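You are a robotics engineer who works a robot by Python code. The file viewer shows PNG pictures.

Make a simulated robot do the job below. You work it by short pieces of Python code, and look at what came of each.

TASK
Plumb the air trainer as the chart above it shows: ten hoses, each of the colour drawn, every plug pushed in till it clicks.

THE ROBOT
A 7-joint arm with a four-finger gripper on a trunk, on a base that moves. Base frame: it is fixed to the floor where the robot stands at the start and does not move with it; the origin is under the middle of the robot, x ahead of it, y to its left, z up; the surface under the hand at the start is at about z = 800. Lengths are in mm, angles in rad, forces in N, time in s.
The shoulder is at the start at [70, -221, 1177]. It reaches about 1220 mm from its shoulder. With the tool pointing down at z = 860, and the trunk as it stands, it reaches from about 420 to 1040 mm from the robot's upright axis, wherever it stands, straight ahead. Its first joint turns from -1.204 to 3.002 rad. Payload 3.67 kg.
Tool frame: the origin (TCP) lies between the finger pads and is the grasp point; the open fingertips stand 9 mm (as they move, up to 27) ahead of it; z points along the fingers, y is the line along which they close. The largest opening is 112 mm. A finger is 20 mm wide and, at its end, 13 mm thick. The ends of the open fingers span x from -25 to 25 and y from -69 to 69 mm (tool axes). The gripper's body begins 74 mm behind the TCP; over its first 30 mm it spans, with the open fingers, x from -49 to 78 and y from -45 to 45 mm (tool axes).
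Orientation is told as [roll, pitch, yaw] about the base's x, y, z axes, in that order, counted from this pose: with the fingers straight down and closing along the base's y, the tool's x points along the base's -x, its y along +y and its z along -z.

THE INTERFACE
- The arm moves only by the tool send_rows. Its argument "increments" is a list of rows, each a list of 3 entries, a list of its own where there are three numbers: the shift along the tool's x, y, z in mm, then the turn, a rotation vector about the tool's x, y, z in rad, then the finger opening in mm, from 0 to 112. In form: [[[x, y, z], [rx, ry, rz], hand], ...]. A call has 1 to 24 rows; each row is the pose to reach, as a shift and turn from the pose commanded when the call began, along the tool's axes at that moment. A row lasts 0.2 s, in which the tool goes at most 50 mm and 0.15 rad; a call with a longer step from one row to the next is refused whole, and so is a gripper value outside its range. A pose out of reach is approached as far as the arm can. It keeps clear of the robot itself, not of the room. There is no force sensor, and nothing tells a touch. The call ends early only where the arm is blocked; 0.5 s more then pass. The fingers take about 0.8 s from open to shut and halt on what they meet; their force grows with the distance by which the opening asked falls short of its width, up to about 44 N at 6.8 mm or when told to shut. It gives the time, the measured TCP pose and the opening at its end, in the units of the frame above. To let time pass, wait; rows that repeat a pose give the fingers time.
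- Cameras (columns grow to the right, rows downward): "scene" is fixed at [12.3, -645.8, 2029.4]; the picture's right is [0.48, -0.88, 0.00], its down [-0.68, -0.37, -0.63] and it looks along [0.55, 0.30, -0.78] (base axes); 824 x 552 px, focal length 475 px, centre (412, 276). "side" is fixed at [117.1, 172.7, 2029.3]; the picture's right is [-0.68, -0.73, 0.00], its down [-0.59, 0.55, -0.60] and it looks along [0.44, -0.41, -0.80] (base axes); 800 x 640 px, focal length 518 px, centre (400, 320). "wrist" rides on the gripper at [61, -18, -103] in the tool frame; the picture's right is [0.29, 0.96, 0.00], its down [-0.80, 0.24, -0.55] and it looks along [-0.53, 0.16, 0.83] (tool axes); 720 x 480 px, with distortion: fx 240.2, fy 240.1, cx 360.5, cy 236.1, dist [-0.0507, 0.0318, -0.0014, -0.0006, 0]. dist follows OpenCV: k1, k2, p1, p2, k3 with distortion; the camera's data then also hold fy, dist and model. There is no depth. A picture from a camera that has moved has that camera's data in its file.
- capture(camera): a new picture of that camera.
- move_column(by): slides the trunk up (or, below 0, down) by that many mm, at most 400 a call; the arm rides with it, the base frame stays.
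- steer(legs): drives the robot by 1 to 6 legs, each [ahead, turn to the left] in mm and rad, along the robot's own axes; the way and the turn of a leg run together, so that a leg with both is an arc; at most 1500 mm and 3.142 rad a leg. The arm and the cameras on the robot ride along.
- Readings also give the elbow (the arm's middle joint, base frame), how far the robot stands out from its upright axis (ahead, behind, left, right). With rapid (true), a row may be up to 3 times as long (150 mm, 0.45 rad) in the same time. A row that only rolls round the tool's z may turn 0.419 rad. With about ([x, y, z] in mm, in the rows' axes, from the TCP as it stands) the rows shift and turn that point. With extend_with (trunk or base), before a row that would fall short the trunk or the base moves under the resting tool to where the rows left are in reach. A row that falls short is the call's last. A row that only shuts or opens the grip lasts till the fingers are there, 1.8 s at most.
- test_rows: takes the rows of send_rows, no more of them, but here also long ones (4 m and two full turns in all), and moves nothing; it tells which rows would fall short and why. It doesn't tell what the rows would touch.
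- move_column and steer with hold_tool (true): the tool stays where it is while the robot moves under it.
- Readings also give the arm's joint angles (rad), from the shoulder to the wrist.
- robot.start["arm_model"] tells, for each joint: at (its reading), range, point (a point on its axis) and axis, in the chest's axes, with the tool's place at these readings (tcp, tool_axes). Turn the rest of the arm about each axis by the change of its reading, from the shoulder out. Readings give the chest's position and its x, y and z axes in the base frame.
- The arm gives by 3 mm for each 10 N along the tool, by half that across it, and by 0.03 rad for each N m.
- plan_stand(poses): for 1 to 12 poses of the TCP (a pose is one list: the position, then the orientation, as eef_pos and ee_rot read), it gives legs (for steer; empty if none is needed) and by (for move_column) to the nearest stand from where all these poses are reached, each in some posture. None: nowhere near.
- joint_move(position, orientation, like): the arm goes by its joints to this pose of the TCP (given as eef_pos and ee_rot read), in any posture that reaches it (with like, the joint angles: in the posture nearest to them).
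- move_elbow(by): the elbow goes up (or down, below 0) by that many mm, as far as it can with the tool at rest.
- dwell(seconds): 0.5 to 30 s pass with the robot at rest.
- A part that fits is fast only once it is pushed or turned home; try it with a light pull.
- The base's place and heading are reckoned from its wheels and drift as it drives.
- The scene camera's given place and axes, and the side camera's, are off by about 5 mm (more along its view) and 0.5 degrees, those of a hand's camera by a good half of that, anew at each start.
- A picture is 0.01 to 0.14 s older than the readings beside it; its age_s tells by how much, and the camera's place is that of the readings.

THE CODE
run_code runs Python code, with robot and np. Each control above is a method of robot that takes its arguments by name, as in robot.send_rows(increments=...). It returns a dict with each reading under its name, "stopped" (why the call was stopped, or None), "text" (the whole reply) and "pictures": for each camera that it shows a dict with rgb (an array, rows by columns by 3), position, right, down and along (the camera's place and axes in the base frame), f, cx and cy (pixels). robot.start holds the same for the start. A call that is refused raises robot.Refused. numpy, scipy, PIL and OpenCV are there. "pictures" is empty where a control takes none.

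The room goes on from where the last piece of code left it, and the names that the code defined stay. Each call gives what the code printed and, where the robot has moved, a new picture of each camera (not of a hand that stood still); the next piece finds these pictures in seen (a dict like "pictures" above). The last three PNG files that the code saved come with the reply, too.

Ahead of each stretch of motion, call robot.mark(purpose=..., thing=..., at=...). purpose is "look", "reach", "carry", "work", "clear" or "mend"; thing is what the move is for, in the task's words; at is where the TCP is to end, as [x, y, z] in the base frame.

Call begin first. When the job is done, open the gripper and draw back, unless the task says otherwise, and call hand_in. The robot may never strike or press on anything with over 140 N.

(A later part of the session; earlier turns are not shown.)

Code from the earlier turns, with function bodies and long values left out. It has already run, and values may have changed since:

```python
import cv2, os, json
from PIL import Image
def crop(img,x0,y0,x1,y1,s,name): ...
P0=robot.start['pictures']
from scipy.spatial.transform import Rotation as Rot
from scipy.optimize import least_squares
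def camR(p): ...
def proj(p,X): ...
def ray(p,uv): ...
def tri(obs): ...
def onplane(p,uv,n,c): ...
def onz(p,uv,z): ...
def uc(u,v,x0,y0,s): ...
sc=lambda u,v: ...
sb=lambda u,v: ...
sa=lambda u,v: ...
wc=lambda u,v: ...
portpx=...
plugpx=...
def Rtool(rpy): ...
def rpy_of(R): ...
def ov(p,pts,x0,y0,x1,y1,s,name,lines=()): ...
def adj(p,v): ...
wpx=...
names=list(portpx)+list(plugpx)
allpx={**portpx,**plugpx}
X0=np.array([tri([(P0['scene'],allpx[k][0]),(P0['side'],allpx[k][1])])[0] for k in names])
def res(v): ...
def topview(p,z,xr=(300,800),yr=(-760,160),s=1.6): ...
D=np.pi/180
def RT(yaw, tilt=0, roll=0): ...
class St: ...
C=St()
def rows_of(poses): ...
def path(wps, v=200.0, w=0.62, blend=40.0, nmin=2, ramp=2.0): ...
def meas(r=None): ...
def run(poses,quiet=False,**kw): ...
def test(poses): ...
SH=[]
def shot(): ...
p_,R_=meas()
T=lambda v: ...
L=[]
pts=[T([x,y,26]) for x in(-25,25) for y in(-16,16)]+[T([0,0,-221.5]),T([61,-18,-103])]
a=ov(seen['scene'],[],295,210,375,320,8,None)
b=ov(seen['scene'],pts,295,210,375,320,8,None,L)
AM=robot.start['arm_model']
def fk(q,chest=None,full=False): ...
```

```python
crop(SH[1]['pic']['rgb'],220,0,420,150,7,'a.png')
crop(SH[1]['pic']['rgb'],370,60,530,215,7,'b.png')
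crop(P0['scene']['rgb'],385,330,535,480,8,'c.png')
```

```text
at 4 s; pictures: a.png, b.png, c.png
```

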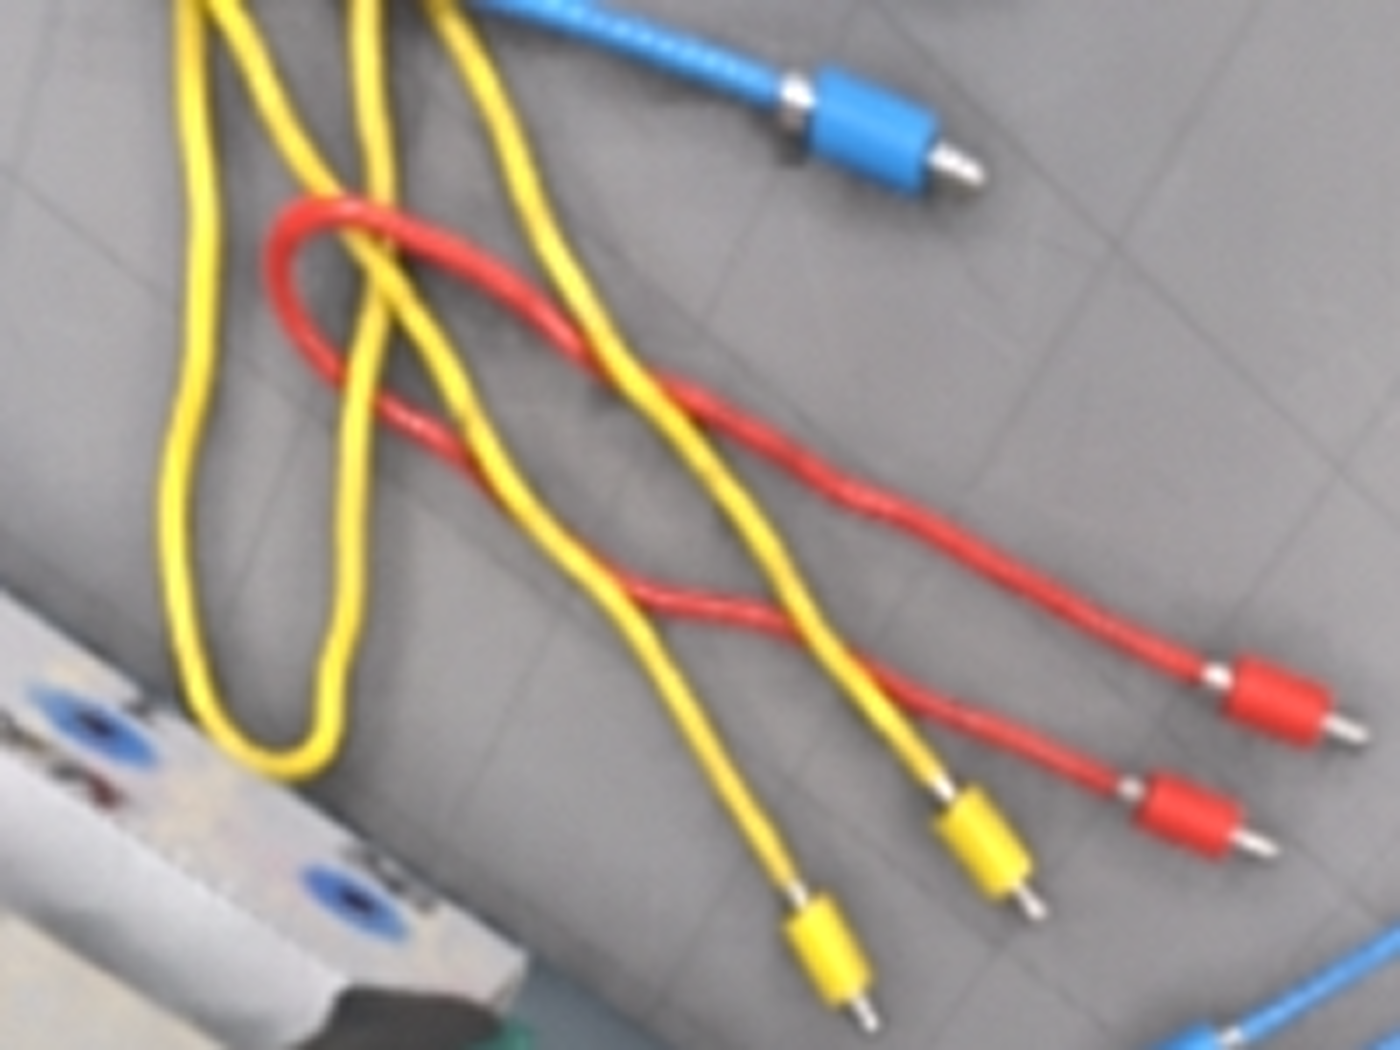

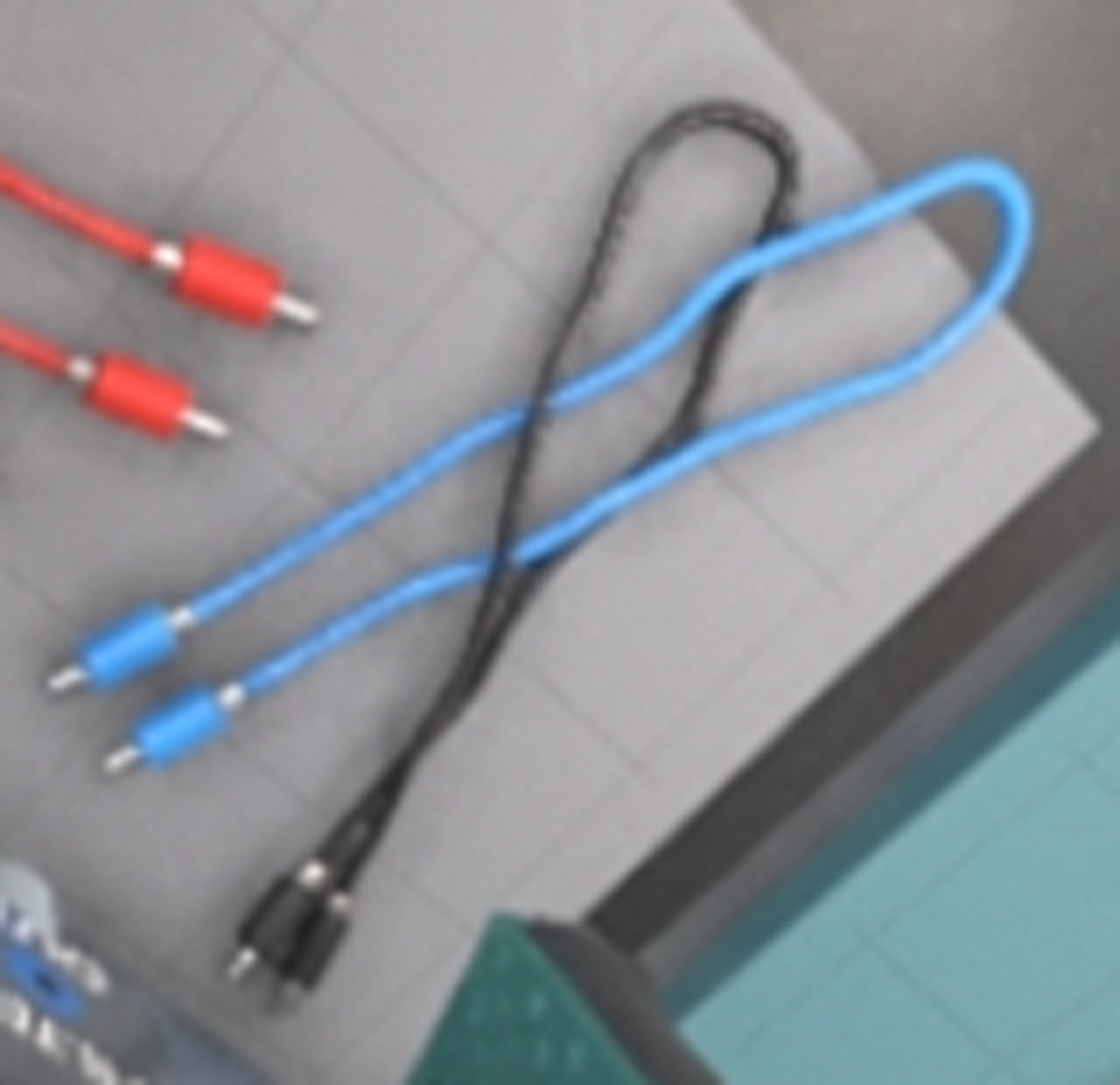

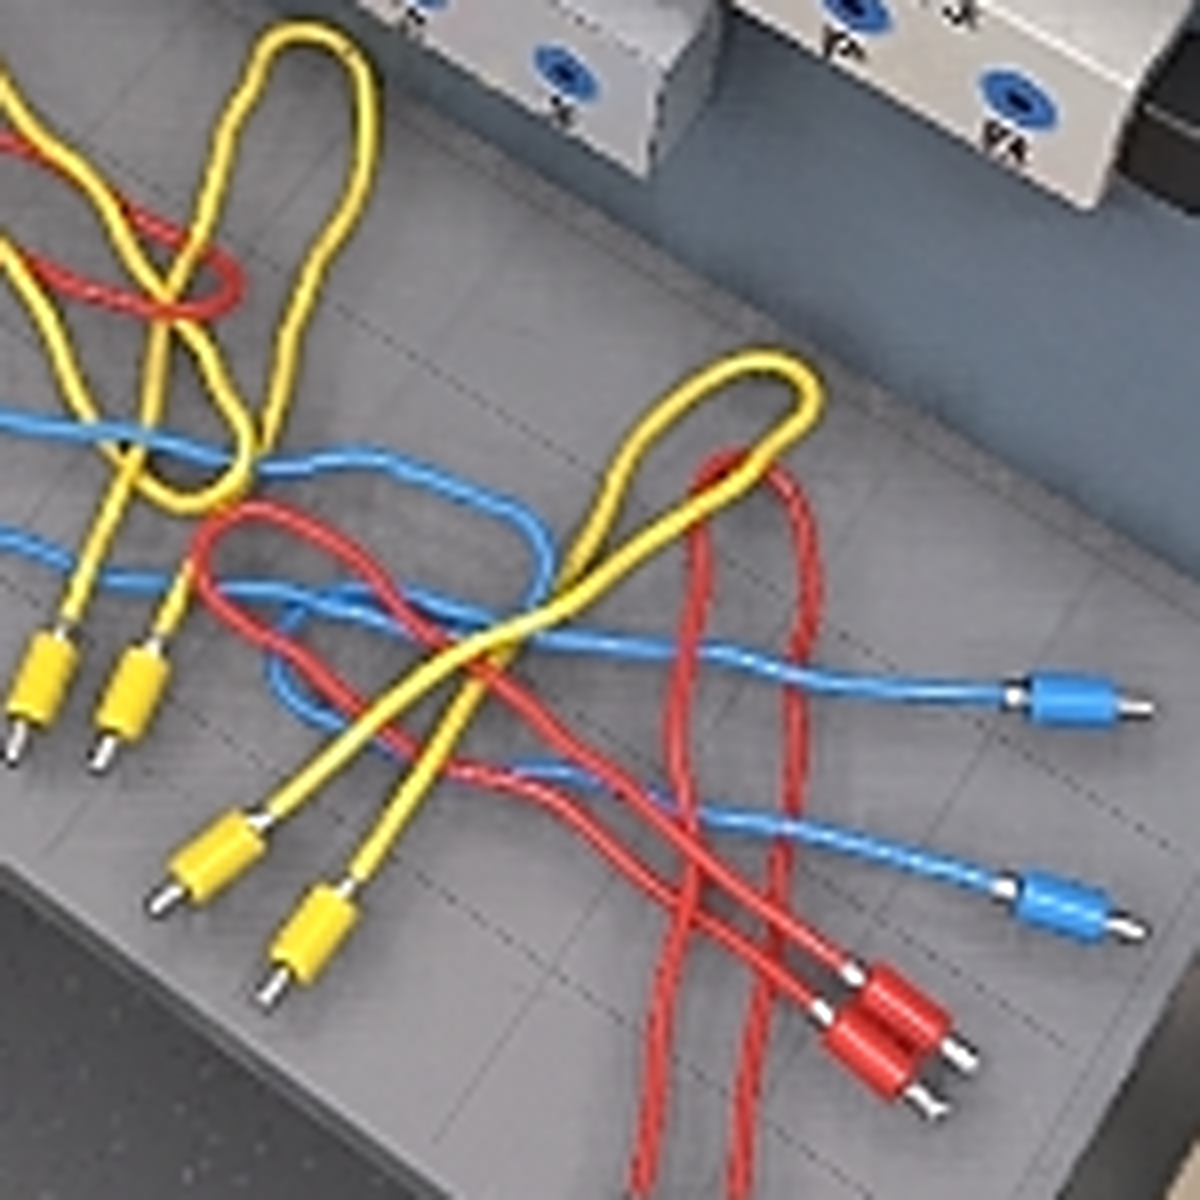

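```python
from scipy.ndimage import map_coordinates, gaussian_filter
def chroma(rgb,col):
    a=rgb.astype(float); r,g,b=a[...,0],a[...,1],a[...,2]
    if col=='B': return b-r
    if col=='R': return r-(g+b)/2
    if col=='Y': return (r+g)/2-b
    if col=='K': return 160-(r+g+b)/3
def edges(ch,uv,nn,rng=2.5,thr=12):
    s=np.arange(-rng-1,rng+1.01,.25)
    P=uv[:,None,:]+s[None,:,None]*nn[:,None,:]
    V=map_coordinates(ch,[P[...,1],P[...,0]],order=1,mode='nearest')
    G=V[:,:-6]-V[:,6:]; sc_=s[3:-3]
    out=np.zeros(len(uv)); ok=np.zeros(len(uv),bool)
    for i in range(len(uv)):
        j=np.argmax(G[i])
        if G[i,j]<thr or j==0 or j==len(sc_)-1: continue
        lo,hi=max(0,j-5),min(len(sc_),j+6); w=np.clip(G[i,lo:hi]-.5*G[i,j],0,None)
        out[i]=(w*sc_[lo:hi]).sum()/w.sum(); ok[i]=True
    H,W=ch.shape; ok&=(uv[:,0]>2)&(uv[:,0]<W-3)&(uv[:,1]>2)&(uv[:,1]<H-3)
    return uv+out[:,None]*nn,ok
TH=np.linspace(0,2*np.pi,28,endpoint=False)
def ringpts(c,yaw,r):
    t=np.array([-np.sin(yaw),np.cos(yaw),0]); return c+r*(np.cos(TH)[:,None]*t+np.sin(TH)[:,None]*np.array([0,0,1.]))
def loopn(uv):
    d=np.roll(uv,-1,0)-np.roll(uv,1,0); n=np.stack([d[:,1],-d[:,0]],1); n/=np.linalg.norm(n,axis=1)[:,None]
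    return n*np.sign(((uv-uv.mean(0))*n).sum())
def axis(yaw,pitch=0): return np.array([np.cos(yaw)*np.cos(pitch),np.sin(yaw)*np.cos(pitch),np.sin(pitch)])
TS=np.linspace(-.38,.38,7); AS=np.array([-62,-50,-38,38,50,62])*D
def plugpts(o,c,a,r,L):
    v=o-c; vp=v-(v@a)*a; d=np.linalg.norm(vp); e1=vp/d; e2=np.cross(a,e1); k=r/d
    P=[];N=[]
    for sg in(1,-1):
        nrm=k*e1+sg*np.sqrt(1-k*k)*e2
        for t in TS: P.append(c+t*L*a+r*nrm); N.append(a)
    for sg in(1,-1):
        ce=c+sg*L/2*a; f=-1 if (o-ce)@(sg*a)>0 else 1
        for an in AS: P.append(ce+r*(f*np.cos(an)*e1+np.sin(an)*e2)); N.append(-f*np.sin(an)*e1+np.cos(an)*e2)
    return np.array(P),np.array(N)
def plugedges(cam,ch,c,a,r,L,rng=2.5,thr=12):
    P,Tn=plugpts(cam['position'],c,a,r,L); uv=proj(cam,P); d=proj(cam,P+.3*Tn)-uv
    n=np.stack([d[:,1],-d[:,0]],1); n/=np.linalg.norm(n,axis=1)[:,None]+1e-9
    n*=np.sign(((uv-proj(cam,c))*n).sum(1))[:,None]
    m,ok=edges(ch,uv,n,rng,thr); return m,n,ok
def ringedges(cam,ch,c,yaw,r,rng=2.5,thr=15):
    uv=proj(cam,ringpts(c,yaw,r)); n=loopn(uv); m,ok=edges(ch,uv,n,rng,thr); return m,n,ok
# nominal mount, and pose of a shot as the mean of three readings
def shotpose0(s_):
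    l=s_['last']; pf,Rf=fk(l['joint angles'],(l['chest position'],l['chest axes'])); pr,Rr=meas(l)
    return (pf+pr)/2,Rot.from_matrix([Rf,Rr]).mean().as_matrix()
MR=Rot.from_matrix([shotpose0(s_)[1].T@camR(s_['pic']).T for s_ in SH]).mean().as_matrix()
MP=np.mean([shotpose0(s_)[1].T@(s_['pic']['position']-shotpose0(s_)[0]) for s_ in SH],0); print(MP,MR.T*1000)
def shotpose(s_):
    p,R=shotpose0(s_); Rc=camR(s_['pic']).T@MR.T; R=Rot.from_matrix([R,R,Rc]).mean().as_matrix()
    return (2*p+s_['pic']['position']-R@MP)/3,R
INTR={k:SH[0]['pic'][k] for k in('f','fy','cx','cy','dist')}
def wcam(p,R,m,rgb=None):
    Rc=R@Rot.from_rotvec(m[3:]).as_matrix()@MR
    return dict(INTR,position=p+R@(MP+m[:3]),right=Rc[:,0],down=Rc[:,1],along=Rc[:,2],rgb=rgb)
# hand-picked centres in shots 1 and 2 for a first fit
u2=lambda u,v: uc(u,v,0,0,2)
px1={'UP':u2(25,294),'DOWN':u2(295,416),'2B':u2(283,197),'2P':u2(399,267),'M3':u2(278,77),'M2':u2(381,149),'M1':uc(94,727,220,0,7),'IN':uc(354,902,220,0,7),'1B':u2(669,431),'1P':u2(736,471),'1A':u2(795,509),'SHUT':u2(680,599),'OUT':u2(752,400),
 'R1a':uc(1190,816,220,0,7),'R1b':uc(1279,702,220,0,7),'Y1a':uc(830,952,220,0,7),'Y1b':uc(986,843,220,0,7),'B2a':uc(870,131,220,0,7),'B1a':uc(180,729,370,60,7),'B1b':uc(126,648,370,60,7)}
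px2={'IN':u2(255,49),'R1a':uc(559,268,260,100,5),'R1b':uc(692,235,260,100,5),'Y1a':uc(151,135,260,100,5),'Y1b':uc(364,153,260,100,5),'B1a':uc(413,542,260,100,5)}
SP=[shotpose(s_) for s_ in SH]
def res(v):
    c1=adj(P0['scene'],v[:6]);c2=adj(P0['side'],v[6:12]); cw=[wcam(*q,v[12:18]) for q in SP[:3]]
    zt=v[18]; X=v[19:].reshape(-1,3); r=[]
    for i,k in enumerate(names):
        r+=list((proj(c1,X[i])-allpx[k][0])/.4)+list((proj(c2,X[i])-allpx[k][1])/.4)
        for c,px in zip(cw,(wpx,px1,px2)):
            if k in px: r+=list((proj(c,X[i])-px[k])/.6)
        if k in plugpx: r.append((X[i,2]-zt)/1.)
    for j,s in((0,1),(6,1),(12,.55)):
        r+=list(v[j:j+3]/(4*s))+list(v[j+3:j+6]/(.006*s))
    return np.array(r)
s=least_squares(res,np.r_[np.zeros(18),808,X0.ravel()],loss='soft_l1')
v=s.x; print(v[:3],v[3:6]*57.3,v[6:9],v[9:12]*57.3,v[12:15],v[15:18]*57.3,v[18],np.sqrt(np.mean(s.fun**2)))
vS,vD,vM=v[:6].copy(),v[6:12].copy(),v[12:18].copy()
XX=dict(zip(names,v[19:].reshape(-1,3)))
for k in names: print(k,XX[k])
```

```text
[  62.58  -18.47 -103.44] [[ 288.11  957.6    -0.38]
 [-797.5   239.72 -553.65]
 [-530.08  159.82  832.75]]
[ 4.87  2.53 -5.24] [-0.24 -0.3  -0.11] [-2.43  1.09 -1.01] [ 0.14 -0.14  0.02] [ 0.67  0.35 -3.56] [ 0.43  0.17 -0.01] 809.2054176108139 0.4659913006843992
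OPEN [ 706.2   -31.77 1201.89]
SHUT [ 696.52  -97.4  1203.51]
1A [ 709.06  -10.36 1078.55]
1P [ 702.33  -64.73 1077.18]
1B [ 695.61 -119.35 1076.48]
OUT [706.17 -45.27 950.25]
DOWN [ 676.68 -259.6  1202.1 ]
UP [ 668.02 -324.38 1201.45]
2A [ 679.56 -237.85 1077.38]
2P [ 673.3  -292.69 1075.49]
2B [ 665.86 -346.91 1076.29]
IN [ 679.06 -253.13  950.48]
M1 [ 671.64 -312.37  949.7 ]
M2 [ 663.48 -371.87  950.3 ]
M3 [ 656.27 -431.94  949.21]
LEFT [ 647.07 -487.07 1201.25]
RIGHT [ 638.64 -553.4  1201.06]
3A [ 650.78 -466.18 1074.8 ]
3P [ 643.64 -521.22 1075.6 ]
3B [ 636.57 -575.19 1075.18]
Ka [712.6   74.36 808.88]
Kb [709.14  53.48 809.43]
B1a [668.79 -12.83 809.76]
B1b [655.83 -41.73 809.24]
R1a [591.29 -77.08 809.23]
R1b [554.35 -70.92 808.82]
Y1a [ 677.12 -151.87  809.56]
Y1b [ 627.   -125.47  809.65]
B2a [ 501.92 -224.52  809.26]
B2b [ 461.73 -236.84  809.28]
Y2a [ 441.78 -351.85  809.43]
Y2b [ 452.47 -380.33  809.12]
Y3a [ 417.97 -431.01  808.98]
Y3b [ 410.9  -470.16  809.24]
R2a [ 478.27 -646.42  809.42]
R2b [ 462.4  -641.08  808.97]
R3a [ 365.99 -600.2   808.9 ]
R3b [ 379.12 -628.72  808.87]
B3a [ 602.27 -656.58  809.24]
B3b [ 535.75 -678.02  808.86]
at 4 s; pictures: none, as the robot has not moved
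```

```python
yaw=96.5*D; a=axis(yaw); c=XX['R1b']
run(path([(c-a*30+[0,0,85],RT(yaw,5*D),30)])); shot()
crop(SH[-1]['pic']['rgb'],240,40,500,340,4,'a.png')
```

```text
t 6.6 pos [ 558.9 -101.3  893.9] err [ 1.16 -0.57  0.08] rot err deg [0.   0.35 0.02] gap 30.4 stopped None q [2.15, 0.602, 0.745, 2.232, -1.396, -0.848, -0.323] elbow [455.8, -496.6, 1398.1]
at 7 s; pictures: scene, wrist, side, a.png
```

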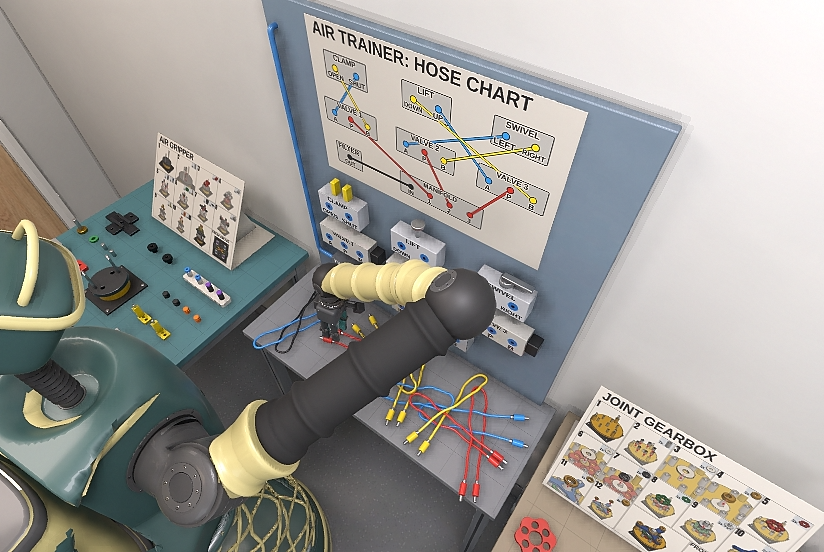

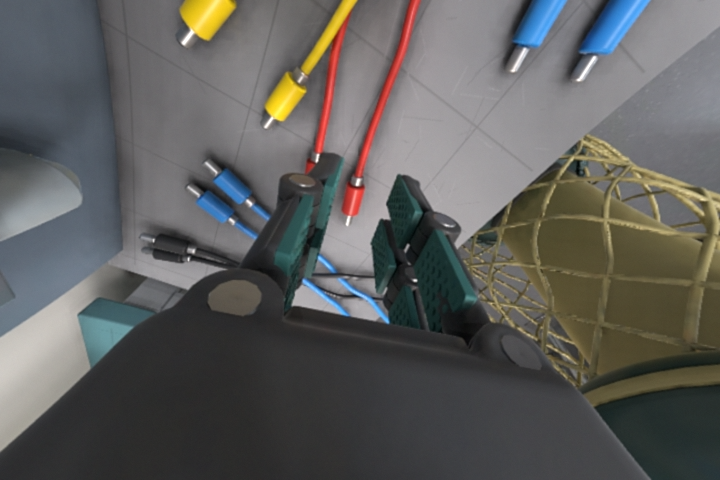

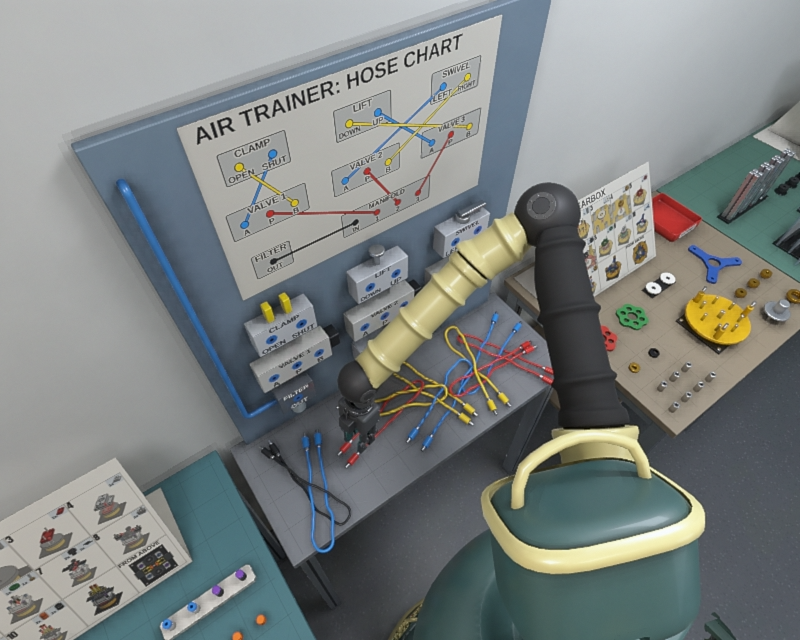

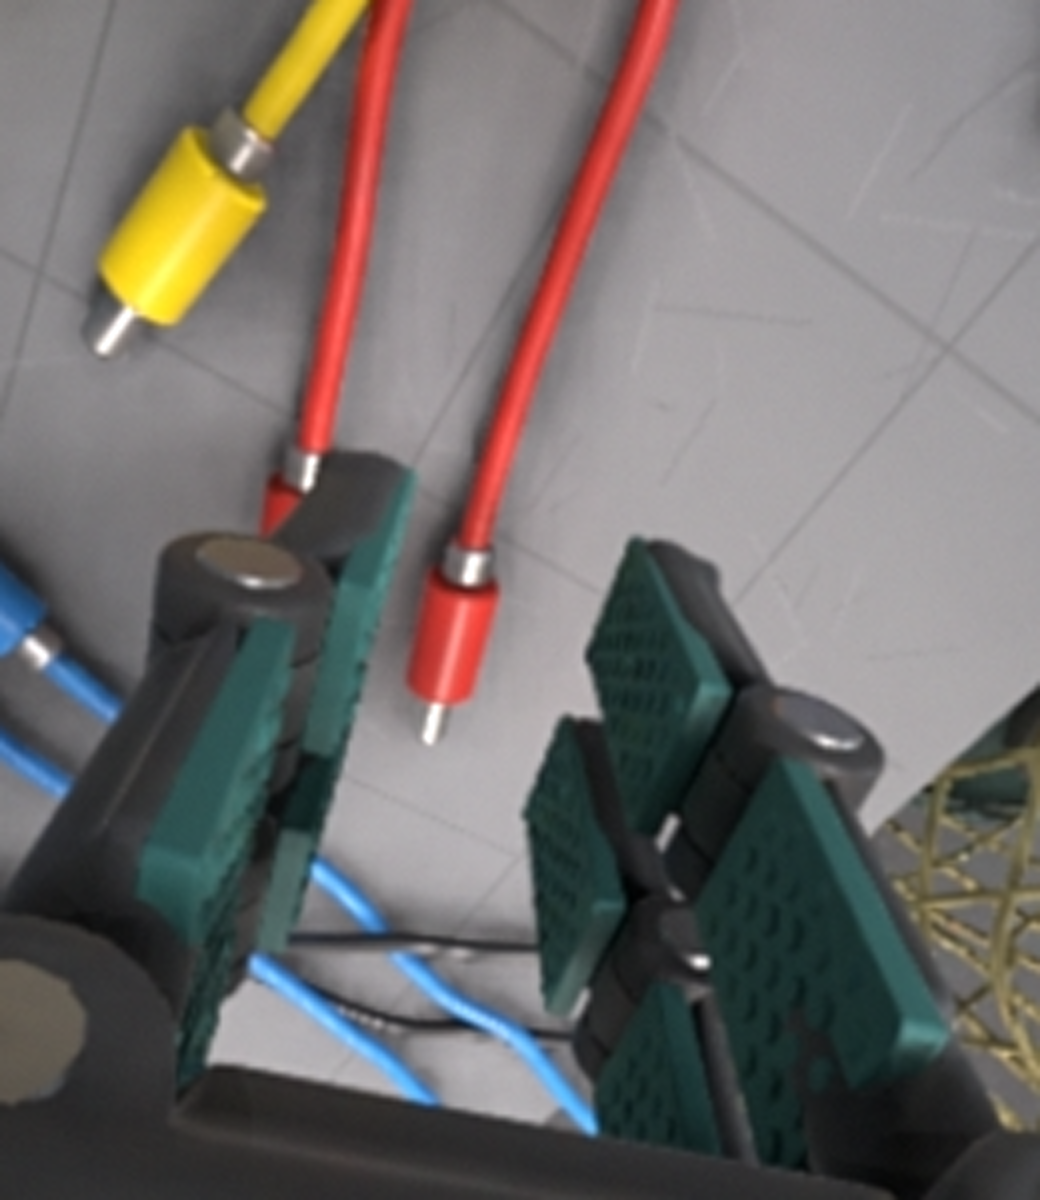

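```python
f0l=lambda u,v: uc(u,v,90,120,5); f0r=lambda u,v: uc(u,v,410,190,6); f2=lambda u,v: uc(u,v,260,100,5); f3=lambda u,v: uc(u,v,240,40,4)
GG=[112,80,32,30]
FC=[(0,-1,25,f0l(826,112)),(0,-1,5,f0l(820,315)),(0,-1,-5,f0l(808,403)),(0,-1,-25,f0l(803,552)),(0,1,25,f0r(383,105)),(0,1,5,f0r(278,280)),(0,1,-5,f0r(220,368)),(0,1,-25,f0r(135,510)),
(1,-1,25,u2(592,295)),(1,-1,5,u2(583,362)),(1,-1,-5,u2(577,400)),(1,-1,-25,u2(570,447)),(1,1,25,u2(882,383)),(1,1,5,u2(853,440)),(1,1,-5,u2(835,470)),(1,1,-25,u2(816,517)),
(2,-1,25,f2(416,290)),(2,1,25,f2(699,376)),(2,1,5,f2(638,522)),(2,1,-5,f2(606,598)),(2,1,-25,f2(561,720)),
(3,-1,25,f3(416,472)),(3,1,25,f3(632,538)),(3,1,5,f3(586,657)),(3,1,-5,f3(560,718)),(3,1,-25,f3(524,817))]
CAP=[(0,-1,f0l(258,212)),(1,-1,u2(445,332)),(1,1,u2(1010,488)),(2,-1,f2(203,398)),(2,1,f2(925,603)),(3,-1,f3(248,560)),(3,1,f3(815,722))]
def fingres(m,fp):
    # fp: ztip for 3 openings, pad offset, x shrink, cap x, cap dy, cap dz, base cap x,y,z
    c=wcam(np.zeros(3),np.eye(3),m); zt=[fp[0],fp[1],fp[2],fp[2]]; r=[]
    for i,sg,x,uv in FC:
        xx=x+(-fp[4] if abs(x)>10 else fp[4])*np.sign(x)
        r+=list((proj(c,[xx,sg*(GG[i]/2+fp[3]),zt[i]])-uv)/.7)
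    for i,sg,uv in CAP: r+=list((proj(c,[fp[5],sg*(GG[i]/2+fp[6]),zt[i]-fp[7]])-uv)/.8)
    r+=list((proj(c,[fp[8],-fp[9],fp[10]])-u2(469,595))/1.)+list((proj(c,[fp[8],fp[9],fp[10]])-u2(1040,703))/1.5)
    r+=[(fp[0]-9)/.5,(fp[2]-27)/.6,fp[3]/.5,(fp[4]-.4)/.4,(fp[8]-28)/5]
    return np.array(r)
fp0=np.array([9,22,27,0,.4,26,10,50,28,26,-77.])
s=least_squares(lambda v: np.r_[fingres(v[:6],v[6:]),v[:3]/2.5,v[3:6]/.004],np.r_[np.zeros(6),fp0],loss='soft_l1')
print('fingers only',s.x[:3],s.x[3:6]/D,s.x[6:],np.sqrt(np.mean(s.fun**2)))
mF=s.x[:6].copy(); fp0=s.x[6:].copy()
# edge bundle
PN=list(portpx)
ROW={k:(2 if k in('OPEN','SHUT','DOWN','UP','LEFT','RIGHT') else 0 if k in('OUT','IN','M1','M2','M3') else 1) for k in PN}
PY=-7.2*D; nP=axis(PY); tP=np.array([-np.sin(PY),np.cos(PY),0])
print({k:np.round([XX[k]@nP,XX[k]@tP],1).tolist() for k in PN})
YAW0={'Ka':8,'Kb':-6,'B1a':-26,'B1b':-30,'R1a':97,'R1b':96.5,'Y1a':58,'Y1b':70,'B2a':101,'B2b':103,'Y2a':186,'Y2b':182,'Y3a':158,'Y3b':175,'R2a':-100,'R2b':-101,'R3a':192,'R3b':198,'B3a':-68,'B3b':-84}
def drawplug(img,cam,c,a,x0,y0,s,r=8,L=28,colr=(0,255,0)):
    P,_=plugpts(cam['position'],c,a,r,L)
    for u in proj(cam,P): cv2.circle(img,tuple(int(round(t)) for t in (u-[x0,y0]+.5)*s-.5),1,colr,-1)
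cam=wcam(*shotpose(SH[3]),vM,SH[3]['pic']['rgb'])
img=ov(cam,[],120,0,680,300,2.5,None)
for k in YAW0:
    if XX[k][1]>-300: drawplug(img,cam,XX[k],axis(YAW0[k]*D),120,0,2.5)
Image.fromarray(img).save('a.png')
```

```text
fingers only [-0.76  2.33 -0.72] [0.58 0.04 0.03] [  9.16  20.56  26.81   0.28   0.45  26.33  13.09  48.27  26.98  27.76 -77.15] 0.9384068747356177
{'OPEN': [704.6, 57.0], 'SHUT': [703.2, -9.3], '1A': [704.8, 78.6], '1P': [704.9, 23.8], '1B': [705.1, -31.2], 'OUT': [706.3, 43.6], 'DOWN': [703.9, -172.7], 'UP': [703.4, -238.1], '2A': [704.0, -150.8], '2P': [704.7, -206.0], '2B': [704.1, -260.7], 'IN': [705.4, -166.0], 'M1': [705.5, -225.7], 'M2': [704.9, -285.8], 'M3': [705.2, -346.3], 'LEFT': [703.0, -402.1], 'RIGHT': [703.0, -469.0], '3A': [704.1, -380.9], '3P': [703.9, -436.4], '3B': [703.6, -490.9]}
at 7 s; pictures: a.png
```

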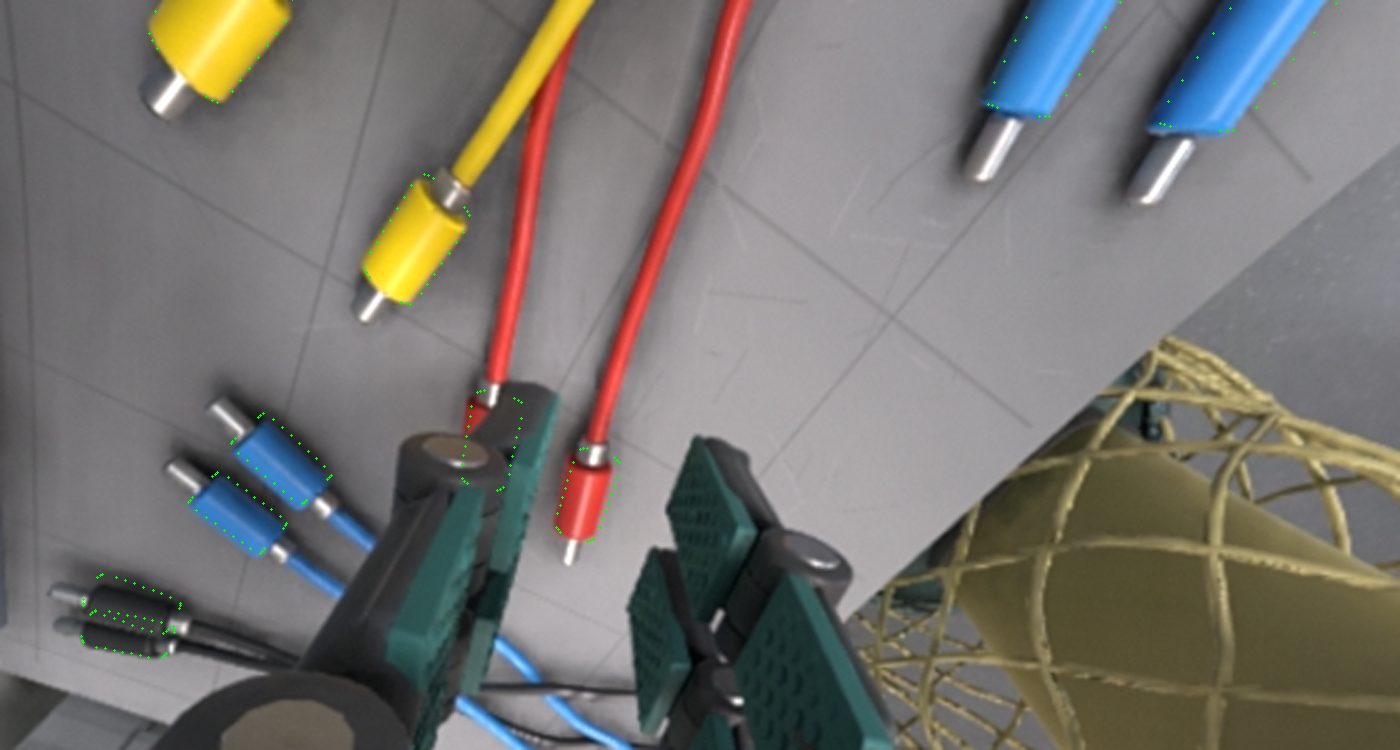

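```python
LT={'OPEN':263,'SHUT':197,'1A':285,'1P':230,'1B':175,'OUT':250,'DOWN':33,'UP':-33,'2A':55,'2P':0,'2B':-55,'IN':40,'M1':-20,'M2':-80,'M3':-140,'LEFT':-197,'RIGHT':-263,'3A':-175,'3P':-230,'3B':-285}
def portpos(pan,k):
    yw,d,t0,z0,dz=pan; n=axis(yw); t=np.array([-np.sin(yw),np.cos(yw),0])
    return n*d+t*(t0+LT[k])+np.array([0,0,z0+dz*ROW[k]])
def handmask(s_):
    # pixels covered by the hand, from a rough model
    c=wcam(np.zeros(3),np.eye(3),mF); g=s_['last']['finger_gap']; zt=ztip(g); M=np.zeros((480,720),np.uint8)
    def hull(P):
        cv2.fillConvexPoly(M,cv2.convexHull(np.round(proj(c,P)).astype(np.int32)),1)
    for sg in(-1,1):
        for xs in((4.5,26),(-26,-4.5)):
            hull([[x,sg*y,z] for x in xs for y in(g/2-.5,g/2+14) for z in(zt+.5,zt-46)])
            hull([[x,sg*y,z] for x in xs for y,z in((g/2+1,zt-48),(g/2+23,zt-41),(g/2+23,zt-55),(15,-72),(39,-77))])
    cv2.fillPoly(M,[np.array([[0,480],[0,445],[150,310],[195,275],[240,262],[285,300],[470,330],[500,318],[545,350],[650,465],[720,480]])],1)
    return cv2.dilate(M,np.ones((3,3),np.uint8))
def ztip(g): return 27-(54.5-np.sqrt(54.5**2-(g/2+13.1-28)**2)) 
print([ztip(g) for g in(112,80,32,16,0)])
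def maskok(M,m):
    u=np.clip(np.round(m).astype(int),0,[719,479]); return M[u[:,1],u[:,0]]==0
PL={k:np.r_[XX[k][:2],YAW0[k]*D] for k in YAW0 if k[0]!='K'}
G=dict(vS=vS,vD=vD,m=(vM+mF)/2,pan=np.array([PY,704.5,-206,950,125.7]),zp=809.,dim=np.array([7.7,26.5,12.]),fp=fp0,dS={})
def scam(i,G=G):
    p,R=shotpose(SH[i]); d=G['dS'].get(i,np.zeros(6))
    return wcam(p+d[:3],Rot.from_rotvec(d[3:]).as_matrix()@R,G['m'],SH[i]['pic']['rgb'])
def collect(cam,M,ports,plugs,rng):
    O=[]; chs={c:gaussian_filter(chroma(cam['rgb'],c),.5) for c in'BRY'}
    for k in ports:
        c=portpos(G['pan'],k); v=c-cam['position']
        if v@cam['along']<30 or abs(v@nP)/np.linalg.norm(v)<.2 or np.linalg.norm(v)>2.2*(v@cam['along']): continue
        m,n,ok=ringedges(cam,chs['B'],c,G['pan'][0],G['dim'][2],rng)
        if M is not None: ok&=maskok(M,m)
        if ok.sum()>=12: O.append(('r',k,m,n,ok))
    for k in plugs:
        c=np.r_[PL[k][:2],G['zp']]; v=c-cam['position']
        if v@cam['along']<30 or np.linalg.norm(v)>2.2*(v@cam['along']): continue
        m,n,ok=plugedges(cam,chs[k[0]],c,axis(PL[k][2]),*G['dim'][:2],rng)
        if M is not None: ok&=maskok(M,m)
        if ok.sum()>=12: O.append(('p',k,m,n,ok))
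    return O
def bundle(shots,plugs,rng):
    cams=[adj(P0['scene'],G['vS']),adj(P0['side'],G['vD'])]+[scam(i) for i in shots]
    OB=[collect(c,None if j<2 else handmask(SH[shots[j-2]]),PN,plugs if j<2 or shots[j-2]<=3 else [],rng) for j,c in enumerate(cams)]
    sp=[shotpose(SH[i]) for i in shots]; ns=len(shots)
    x0=np.r_[G['vS'],G['vD'],G['m'],G['pan'],G['zp'],G['dim'],G['fp'],np.concatenate([G['dS'].get(i,np.zeros(6)) for i in shots]),np.concatenate([PL[k] for k in plugs]),np.zeros(3)]
    def un(v): return v[:6],v[6:12],v[12:18],v[18:23],v[23],v[24:27],v[27:38],v[38:38+6*ns].reshape(-1,6),v[38+6*ns:-3].reshape(-1,3),v[-3:]
    def res(v,rep=False):
        a,b,m,pan,zp,dim,fp,dS,pl,bias=un(v); pl=dict(zip(plugs,pl))
        cs=[adj(P0['scene'],a),adj(P0['side'],b)]+[wcam(p+d[:3],Rot.from_rotvec(d[3:]).as_matrix()@R,m) for (p,R),d in zip(sp,dS)]
        r=[]
        for j,(c,O) in enumerate(zip(cs,OB)):
            for t,k,mm,n,ok in O:
                P=ringpts(portpos(pan,k),pan[0],dim[2]) if t=='r' else plugpts(c['position'],np.r_[pl[k][:2],zp],axis(pl[k][2]),dim[0],dim[1])[0]
                e=((proj(c,P)-mm)*n).sum(1)[ok]+bias[min(j,2)]; r.append(e/.6)
                if rep and j>=2: print(shots[j-2],k,ok.sum(),'rms %.2f'%np.sqrt(np.mean(e**2)),np.linalg.lstsq(n[ok],e,rcond=None)[0])
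        r+=[fingres(m,fp),a[:3]/5,a[3:]/.008,b[:3]/5,b[3:]/.008,m[:3]/2.5,m[3:]/.005,dS[:,:3].ravel()/.45,dS[:,3:].ravel()/.001,bias/.3]
        return np.concatenate(r)
    s=least_squares(res,x0,loss='soft_l1',x_scale='jac',max_nfev=25)
    a,b,m,pan,zp,dim,fp,dS,pl,bias=un(s.x)
    G.update(vS=a,vD=b,m=m,pan=pan,zp=zp,dim=dim,fp=fp); G['dS'].update(dict(zip(shots,dS))); PL.update(dict(zip(plugs,pl)))
    sd=np.sqrt(np.diag(np.linalg.inv(s.jac.T@s.jac)))
    print('mount',m[:3],m[3:]/D,'sd',sd[12:15],'\npanel',pan[0]/D,pan[1:],'sd',sd[19:23],'zp',zp,sd[23],'dim',dim,'bias',bias,'\nfp',fp,'\ndS',dS[:,:3].ravel())
    return lambda: res(s.x,True)
import time; t0=time.time()
rep=bundle([0,1,2,3],list(PL),3.); rep=bundle([0,1,2,3],list(PL),2.); rep(); print(time.time()-t0)
print({k:(np.round(v[:2],1).tolist(),round(v[2]/D,1)) for k,v in PL.items()})
```

```text
[np.float64(8.291619130740656), np.float64(20.87602712087879), np.float64(26.988897951784637), np.float64(26.561446521527706), np.float64(24.923658781126676)]
mount [-1.42  1.84 -1.41] [ 0.39  0.4  -0.01] sd [0.27 0.21 0.6 ] 
panel -7.511014419651937 [ 705.83 -199.71  948.33  125.08] sd [0.36 1.19 0.74 0.15] zp 808.1888401337271 0.7652362773932497 dim [ 6.95 23.96 11.24] bias [0.27 0.18 0.5 ] 
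fp [  9.02  20.48  26.89   0.39   0.44  26.03  13.34  48.37  25.89  28.31 -77.13] 
dS [ 0.64  0.56  0.05 -0.37 -0.02 -0.06  0.01 -0.14  0.21 -0.15 -0.28 -0.15]
mount [-1.38  1.87 -1.45] [ 0.4   0.4  -0.01] sd [0.27 0.2  0.6 ] 
panel -7.499712709940118 [ 705.83 -199.82  948.33  125.12] sd [0.36 1.19 0.73 0.14] zp 808.1807833994363 0.7645277085085399 dim [ 6.99 24.21 11.4 ] bias [0.22 0.14 0.45] 
fp [  9.01  20.48  26.9    0.41   0.44  26.06  13.33  48.42  25.96  28.28 -77.21] 
dS [ 0.61  0.42  0.15 -0.43  0.09  0.01  0.04 -0.19  0.1  -0.14 -0.34 -0.25]
0 OPEN 28 rms 0.21 [-0.09 -0.06]
0 SHUT 28 rms 0.29 [0.03 0.15]
0 1A 21 rms 0.23 [ 0.14 -0.15]
0 1P 28 rms 0.32 [-0.08  0.01]
0 1B 28 rms 0.19 [-0.09 -0.1 ]
0 DOWN 28 rms 0.31 [0.07 0.11]
0 UP 27 rms 0.36 [0.23 0.13]
0 2A 26 rms 0.27 [-0.05 -0.12]
0 2P 28 rms 0.31 [-0.01 -0.05]
0 2B 28 rms 0.20 [-0.1  -0.03]
0 LEFT 28 rms 0.26 [0.07 0.1 ]
0 RIGHT 18 rms 0.22 [-0.05 -0.06]
0 3A 28 rms 0.29 [-0.13 -0.09]
0 3P 28 rms 0.28 [0.32 0.09]
0 B1a 26 rms 0.17 [-0.07  0.08]
0 B1b 26 rms 0.14 [-0.02  0.03]
0 R1a 26 rms 0.13 [-0.05  0.07]
0 R1b 26 rms 0.10 [0.06 0.03]
0 Y1a 26 rms 0.10 [0.02 0.05]
0 Y1b 26 rms 0.18 [0.14 0.09]
0 B2a 26 rms 0.20 [-0.08  0.1 ]
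0 B2b 26 rms 0.30 [-0.05 -0.14]
0 B3a 26 rms 0.61 [ 0.12 -0.11]
1 SHUT 22 rms 0.24 [-0.02 -0.33]
1 1A 25 rms 0.31 [-0.16 -0.07]
1 1P 28 rms 0.31 [0.02 0.02]
1 1B 28 rms 0.30 [-0.01 -0.  ]
1 OUT 28 rms 0.22 [0.24 0.18]
1 DOWN 28 rms 0.27 [ 0.18 -0.  ]
1 UP 15 rms 0.25 [-0.57 -0.09]
1 2P 28 rms 0.21 [0.08 0.07]
1 2B 28 rms 0.23 [-0.06  0.02]
1 IN 28 rms 0.28 [0.03 0.05]
1 M1 28 rms 0.25 [-0.03 -0.07]
1 M2 28 rms 0.27 [0.12 0.11]
1 M3 28 rms 0.26 [-0.01  0.04]
1 B1a 26 rms 0.17 [-0.12  0.01]
1 B1b 26 rms 0.16 [-0.02  0.03]
1 R1a 26 rms 0.17 [ 0.01 -0.01]
1 R1b 26 rms 0.21 [0.08 0.03]
1 Y1a 26 rms 0.20 [0.06 0.12]
1 Y1b 26 rms 0.17 [0.09 0.07]
1 B2a 26 rms 0.35 [-0.01 -0.15]
2 IN 22 rms 0.27 [-0.05 -0.03]
2 B1a 22 rms 0.34 [-0.39  0.03]
2 B1b 17 rms 0.38 [-0.62 -0.03]
2 R1a 26 rms 0.18 [ 0.06 -0.02]
2 R1b 26 rms 0.19 [-0.02 -0.06]
2 Y1a 26 rms 0.18 [ 0.03 -0.09]
2 Y1b 26 rms 0.32 [0.23 0.1 ]
3 B1a 20 rms 0.45 [0.08 0.3 ]
3 B1b 20 rms 0.39 [0.1  0.17]
3 R1b 22 rms 0.32 [ 0.07 -0.11]
3 Y1b 24 rms 0.80 [-0.02 -0.49]
121.8336730003357
{'B1a': ([667.5, -10.7], np.float64(-27.1)), 'B1b': ([654.0, -38.9], np.float64(-30.9)), 'R1a': ([590.7, -75.4], np.float64(98.5)), 'R1b': ([553.8, -69.5], np.float64(100.4)), 'Y1a': ([675.9, -150.3], np.float64(56.7)), 'Y1b': ([626.1, -123.4], np.float64(68.4)), 'B2a': ([501.2, -222.7], np.float64(101.3)), 'B2b': ([461.3, -234.4], np.float64(104.5)), 'Y2a': ([442.0, -349.4], np.float64(187.1)), 'Y2b': ([452.3, -378.1], np.float64(183.8)), 'Y3a': ([418.4, -428.8], np.float64(157.1)), 'Y3b': ([411.3, -467.5], np.float64(171.4)), 'R2a': ([479.5, -642.0], np.float64(-100.0)), 'R2b': ([461.3, -637.2], np.float64(-106.3)), 'R3a': ([366.0, -596.9], np.float64(191.2)), 'R3b': ([379.0, -625.7], np.float64(195.6)), 'B3a': ([600.5, -652.4], np.float64(-64.7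)), 'B3b': ([534.0, -674.1], np.float64(-78.4))}
at 7 s; pictures: none, as the robot has not moved
```

```python
def circ(c,a,r,n=24):
    e1=np.cross(a,[0,0,1.]) if abs(a[2])<.9 else np.cross(a,[1.,0,0]); e1/=np.linalg.norm(e1); e2=np.cross(a,e1); th=np.linspace(0,2*np.pi,n+1)
    return c+r*(np.cos(th)[:,None]*e1+np.sin(th)[:,None]*e2)
def poly(img,cam,P,x0,y0,s,colr=(0,255,0)):
    u=((proj(cam,P)-[x0,y0]+.5)*s-.5); cv2.polylines(img,[np.round(u*16).astype(np.int32)],False,colr,1,cv2.LINE_AA,4)
LS=14.
def wire(img,cam,c,a,x0,y0,s,colr=(0,255,0)):
    for t,r in((-12,7),(12,7),(12+LS,3),(-18,4)): poly(img,cam,circ(c+t*a,a,r),x0,y0,s,colr)
def view(cam,X,half=40,s=6):
    u=proj(cam,X); H,W=cam['rgb'].shape[:2]
    x0=int(np.clip(u[0]-half,0,W-2*half)); y0=int(np.clip(u[1]-half,0,H-2*half))
    return ov(cam,[],x0,y0,x0+2*half,y0+2*half,s,None),(x0,y0,s)
cam=scam(3); ims=[]
for k in('R1b','Y1b','B1a','B2a','B2b','Y1a'):
    c=np.r_[PL[k][:2],G['zp']]; img,w=view(cam,c+axis(PL[k][2])*6,40,6); wire(img,cam,c,axis(PL[k][2]),*w); ims.append(img)
Image.fromarray(np.vstack([np.hstack(ims[:3]),np.hstack(ims[3:])])).save('a.png')
ims=[]
for i,k in((2,'IN'),(1,'DOWN'),(1,'UP')):
    cam=scam(i); c=portpos(G['pan'],k); img,w=view(cam,c,45,5)
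    for r in(4,11.4): poly(img,cam,circ(c,axis(G['pan'][0]),r),*w)
    ims.append(img)
Image.fromarray(np.hstack(ims)).save('b.png')
```

```text
at 7 s; pictures: a.png, b.png
```

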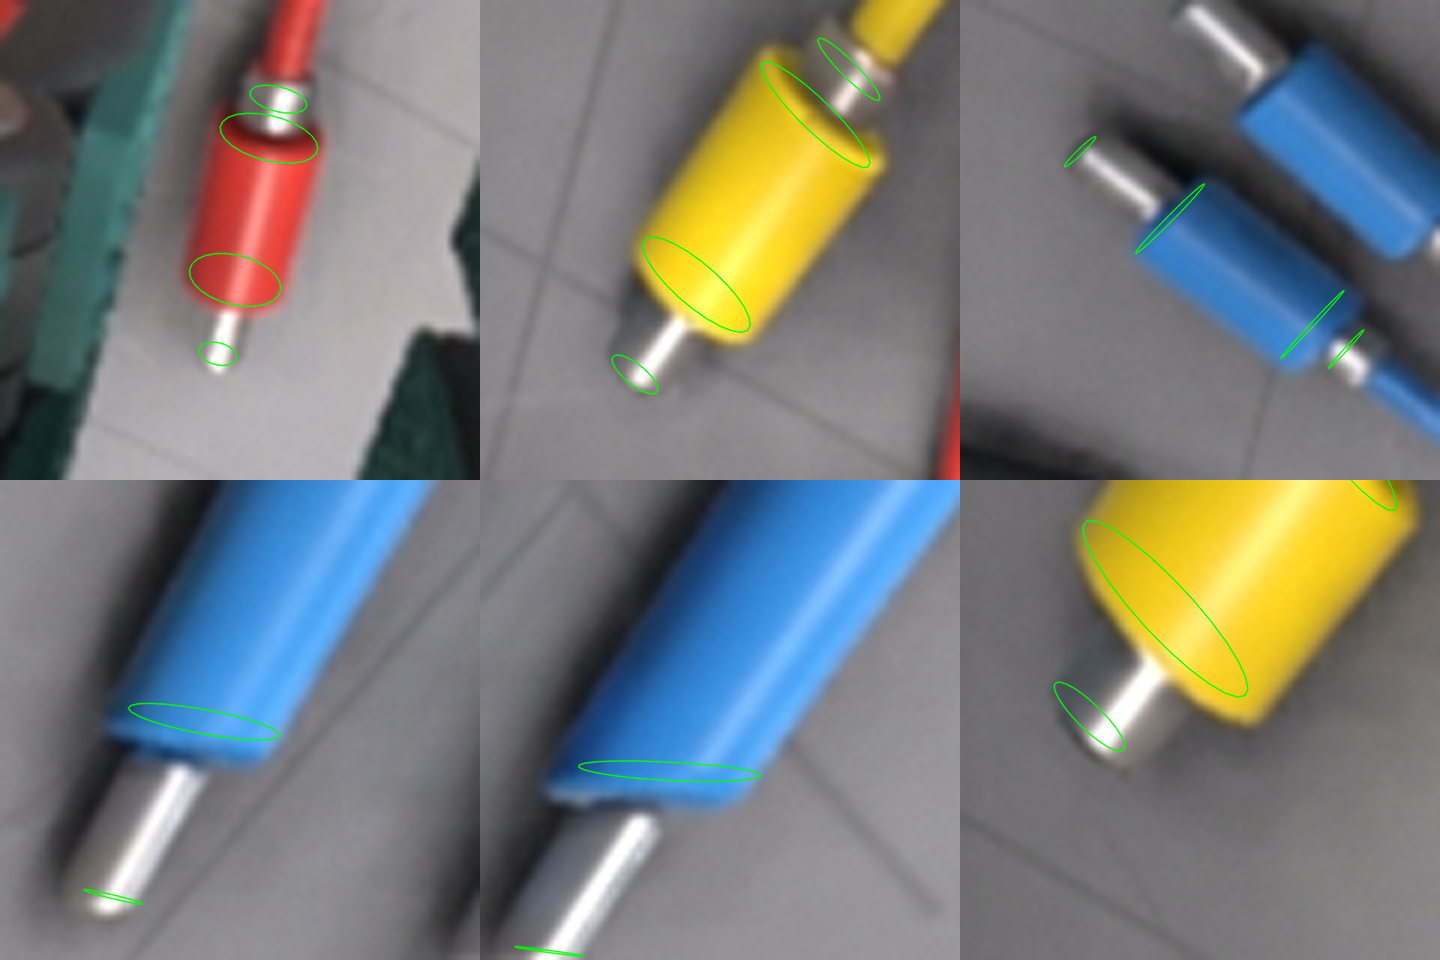

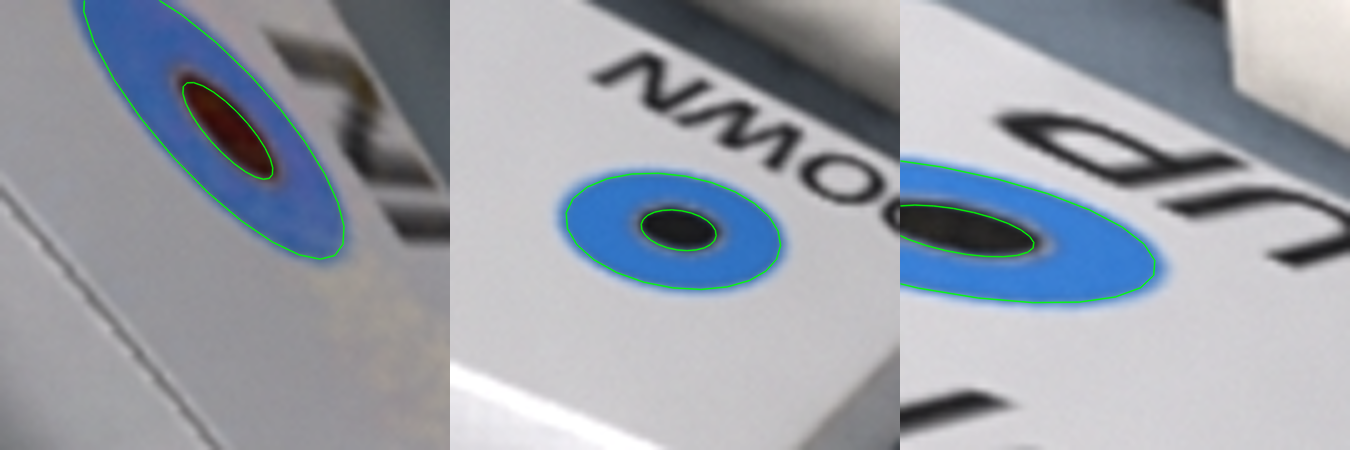

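```python
PR,PLEN,LS=7.5,26.,15.
def wire(img,cam,c,a,x0,y0,s,colr=(0,255,0)):
    for t,r in((-13,PR),(13,PR),(13+LS,3.3),(-20,5)): poly(img,cam,circ(c+t*a,a,r),x0,y0,s,colr)
ZP=808.2; ZT=ZP-PR
def fitplug(cams,col,c0,yaw0,pitch0=0,free3=False,rngs=(4,3,2,2),masks=None,thr=12):
    x=np.r_[c0[:2],yaw0,c0[2],pitch0]; chs=[gaussian_filter(chroma(c['rgb'],col),.5) for c in cams]
    for rng in rngs:
        E=[]
        for j,(cam,ch) in enumerate(zip(cams,chs)):
            m,n,ok=plugedges(cam,ch,x[[0,1,3]],axis(x[2],x[4]),PR,PLEN,rng,thr)
            if masks is not None and masks[j] is not None: ok&=maskok(masks[j],m)
            E.append((m,n,ok))
        def f(v):
            r=[((proj(cam,plugpts(cam['position'],v[[0,1,3]],axis(v[2],v[4]),PR,PLEN)[0])-m)*n).sum(1)[ok]/.4 for cam,(m,n,ok) in zip(cams,E)]
            return np.concatenate(r+[[(v[3]-c0[2])/(30 if free3 else .05),(v[4]-pitch0)/(1 if free3 else .002)],(v[:2]-c0[:2])/30,[(v[2]-yaw0)/1.]])
        s=least_squares(f,x,loss='soft_l1'); x=s.x
    print('plug',x[[0,1,3]],'yaw %.1f pitch %.1f'%(x[2]/D,x[4]/D),'n',[int(e[2].sum()) for e in E],'rms %.2f'%(.4*np.sqrt(np.mean(s.fun**2))))
    return x[[0,1,3]],x[2],x[4]
def grasp_pose(c,yaw,th=5*D,fwd=24.,dz=-.3,roll=0):
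    R=RT(yaw,th,roll); a=axis(yaw)
    z=ZT+dz-min((R@np.array([x,y,27.]))[2] for x in(24.6,-24.6) for y in(-24,24))
    p=np.r_[c[:2],z]
    for i in range(5):
        q=R.T@(c-p); p=p+a*(-q[0]-fwd)+np.cross([0,0,1.],a)*q[1]
    return p,R
def now():
    l=C.last; pf,Rf=fk(l['joint angles'],(l['chest position'],l['chest axes'])); pr,Rr=meas(l)
    if SH and SH[-1]['last']['time']==l['time']: return shotpose(SH[-1])
    return (pf+pr)/2,Rot.from_matrix([Rf,Rr]).mean().as_matrix()
def offs():
    p,R=now(); return p-C.p,Rot.from_matrix(R@C.R.T).as_rotvec()
def comp(p,R,e,er): return p-e,Rot.from_rotvec(-er).as_matrix()@R
c,yaw,_=fitplug([scam(3),scam(2)],'R',np.r_[PL['R1b'][:2],ZP],PL['R1b'][2])
gp,gR=grasp_pose(c,yaw); print(gp,gR.T@(c-gp)); e,er=offs(); print(e,er/D)
p1,R1=comp(gp,gR,e,er*.6)
robot.mark(purpose='reach',thing='red hose plug',at=gp.tolist())
run(path([(p1+[0,0,22],R1,28),(p1,R1,28)],v=90)); shot()
p,R=now(); print('off target',p-gp,Rot.from_matrix(R@gR.T).as_rotvec()/D)
cam=scam(len(SH)-1); img,w=view(cam,c,70,7); wire(img,cam,c,axis(yaw),*w); Image.fromarray(img).save('a.png')
```

```text
plug [553.91 -69.69 808.2 ] yaw 100.3 pitch -0.0 n [24, 26] rms 0.31
[558.54 -95.23 829.44] [-24.    -0.    23.43]
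[ 1.3  -0.04  0.13] [ 0.05  0.29 -0.05]
t 8.2 pos [557.3 -95.3 830.7] err [ 0.06 -0.11  1.39] rot err deg [-0.04  0.16  0.07] gap 28.4 stopped None q [2.058, 0.545, 0.702, 2.206, -1.518, -0.775, -0.305] elbow [487.8, -470.4, 1365.0]
off target [-0.91  0.78  1.81] [-0.1  -0.05  0.07]
at 8 s; pictures: scene, wrist, side, a.png
```

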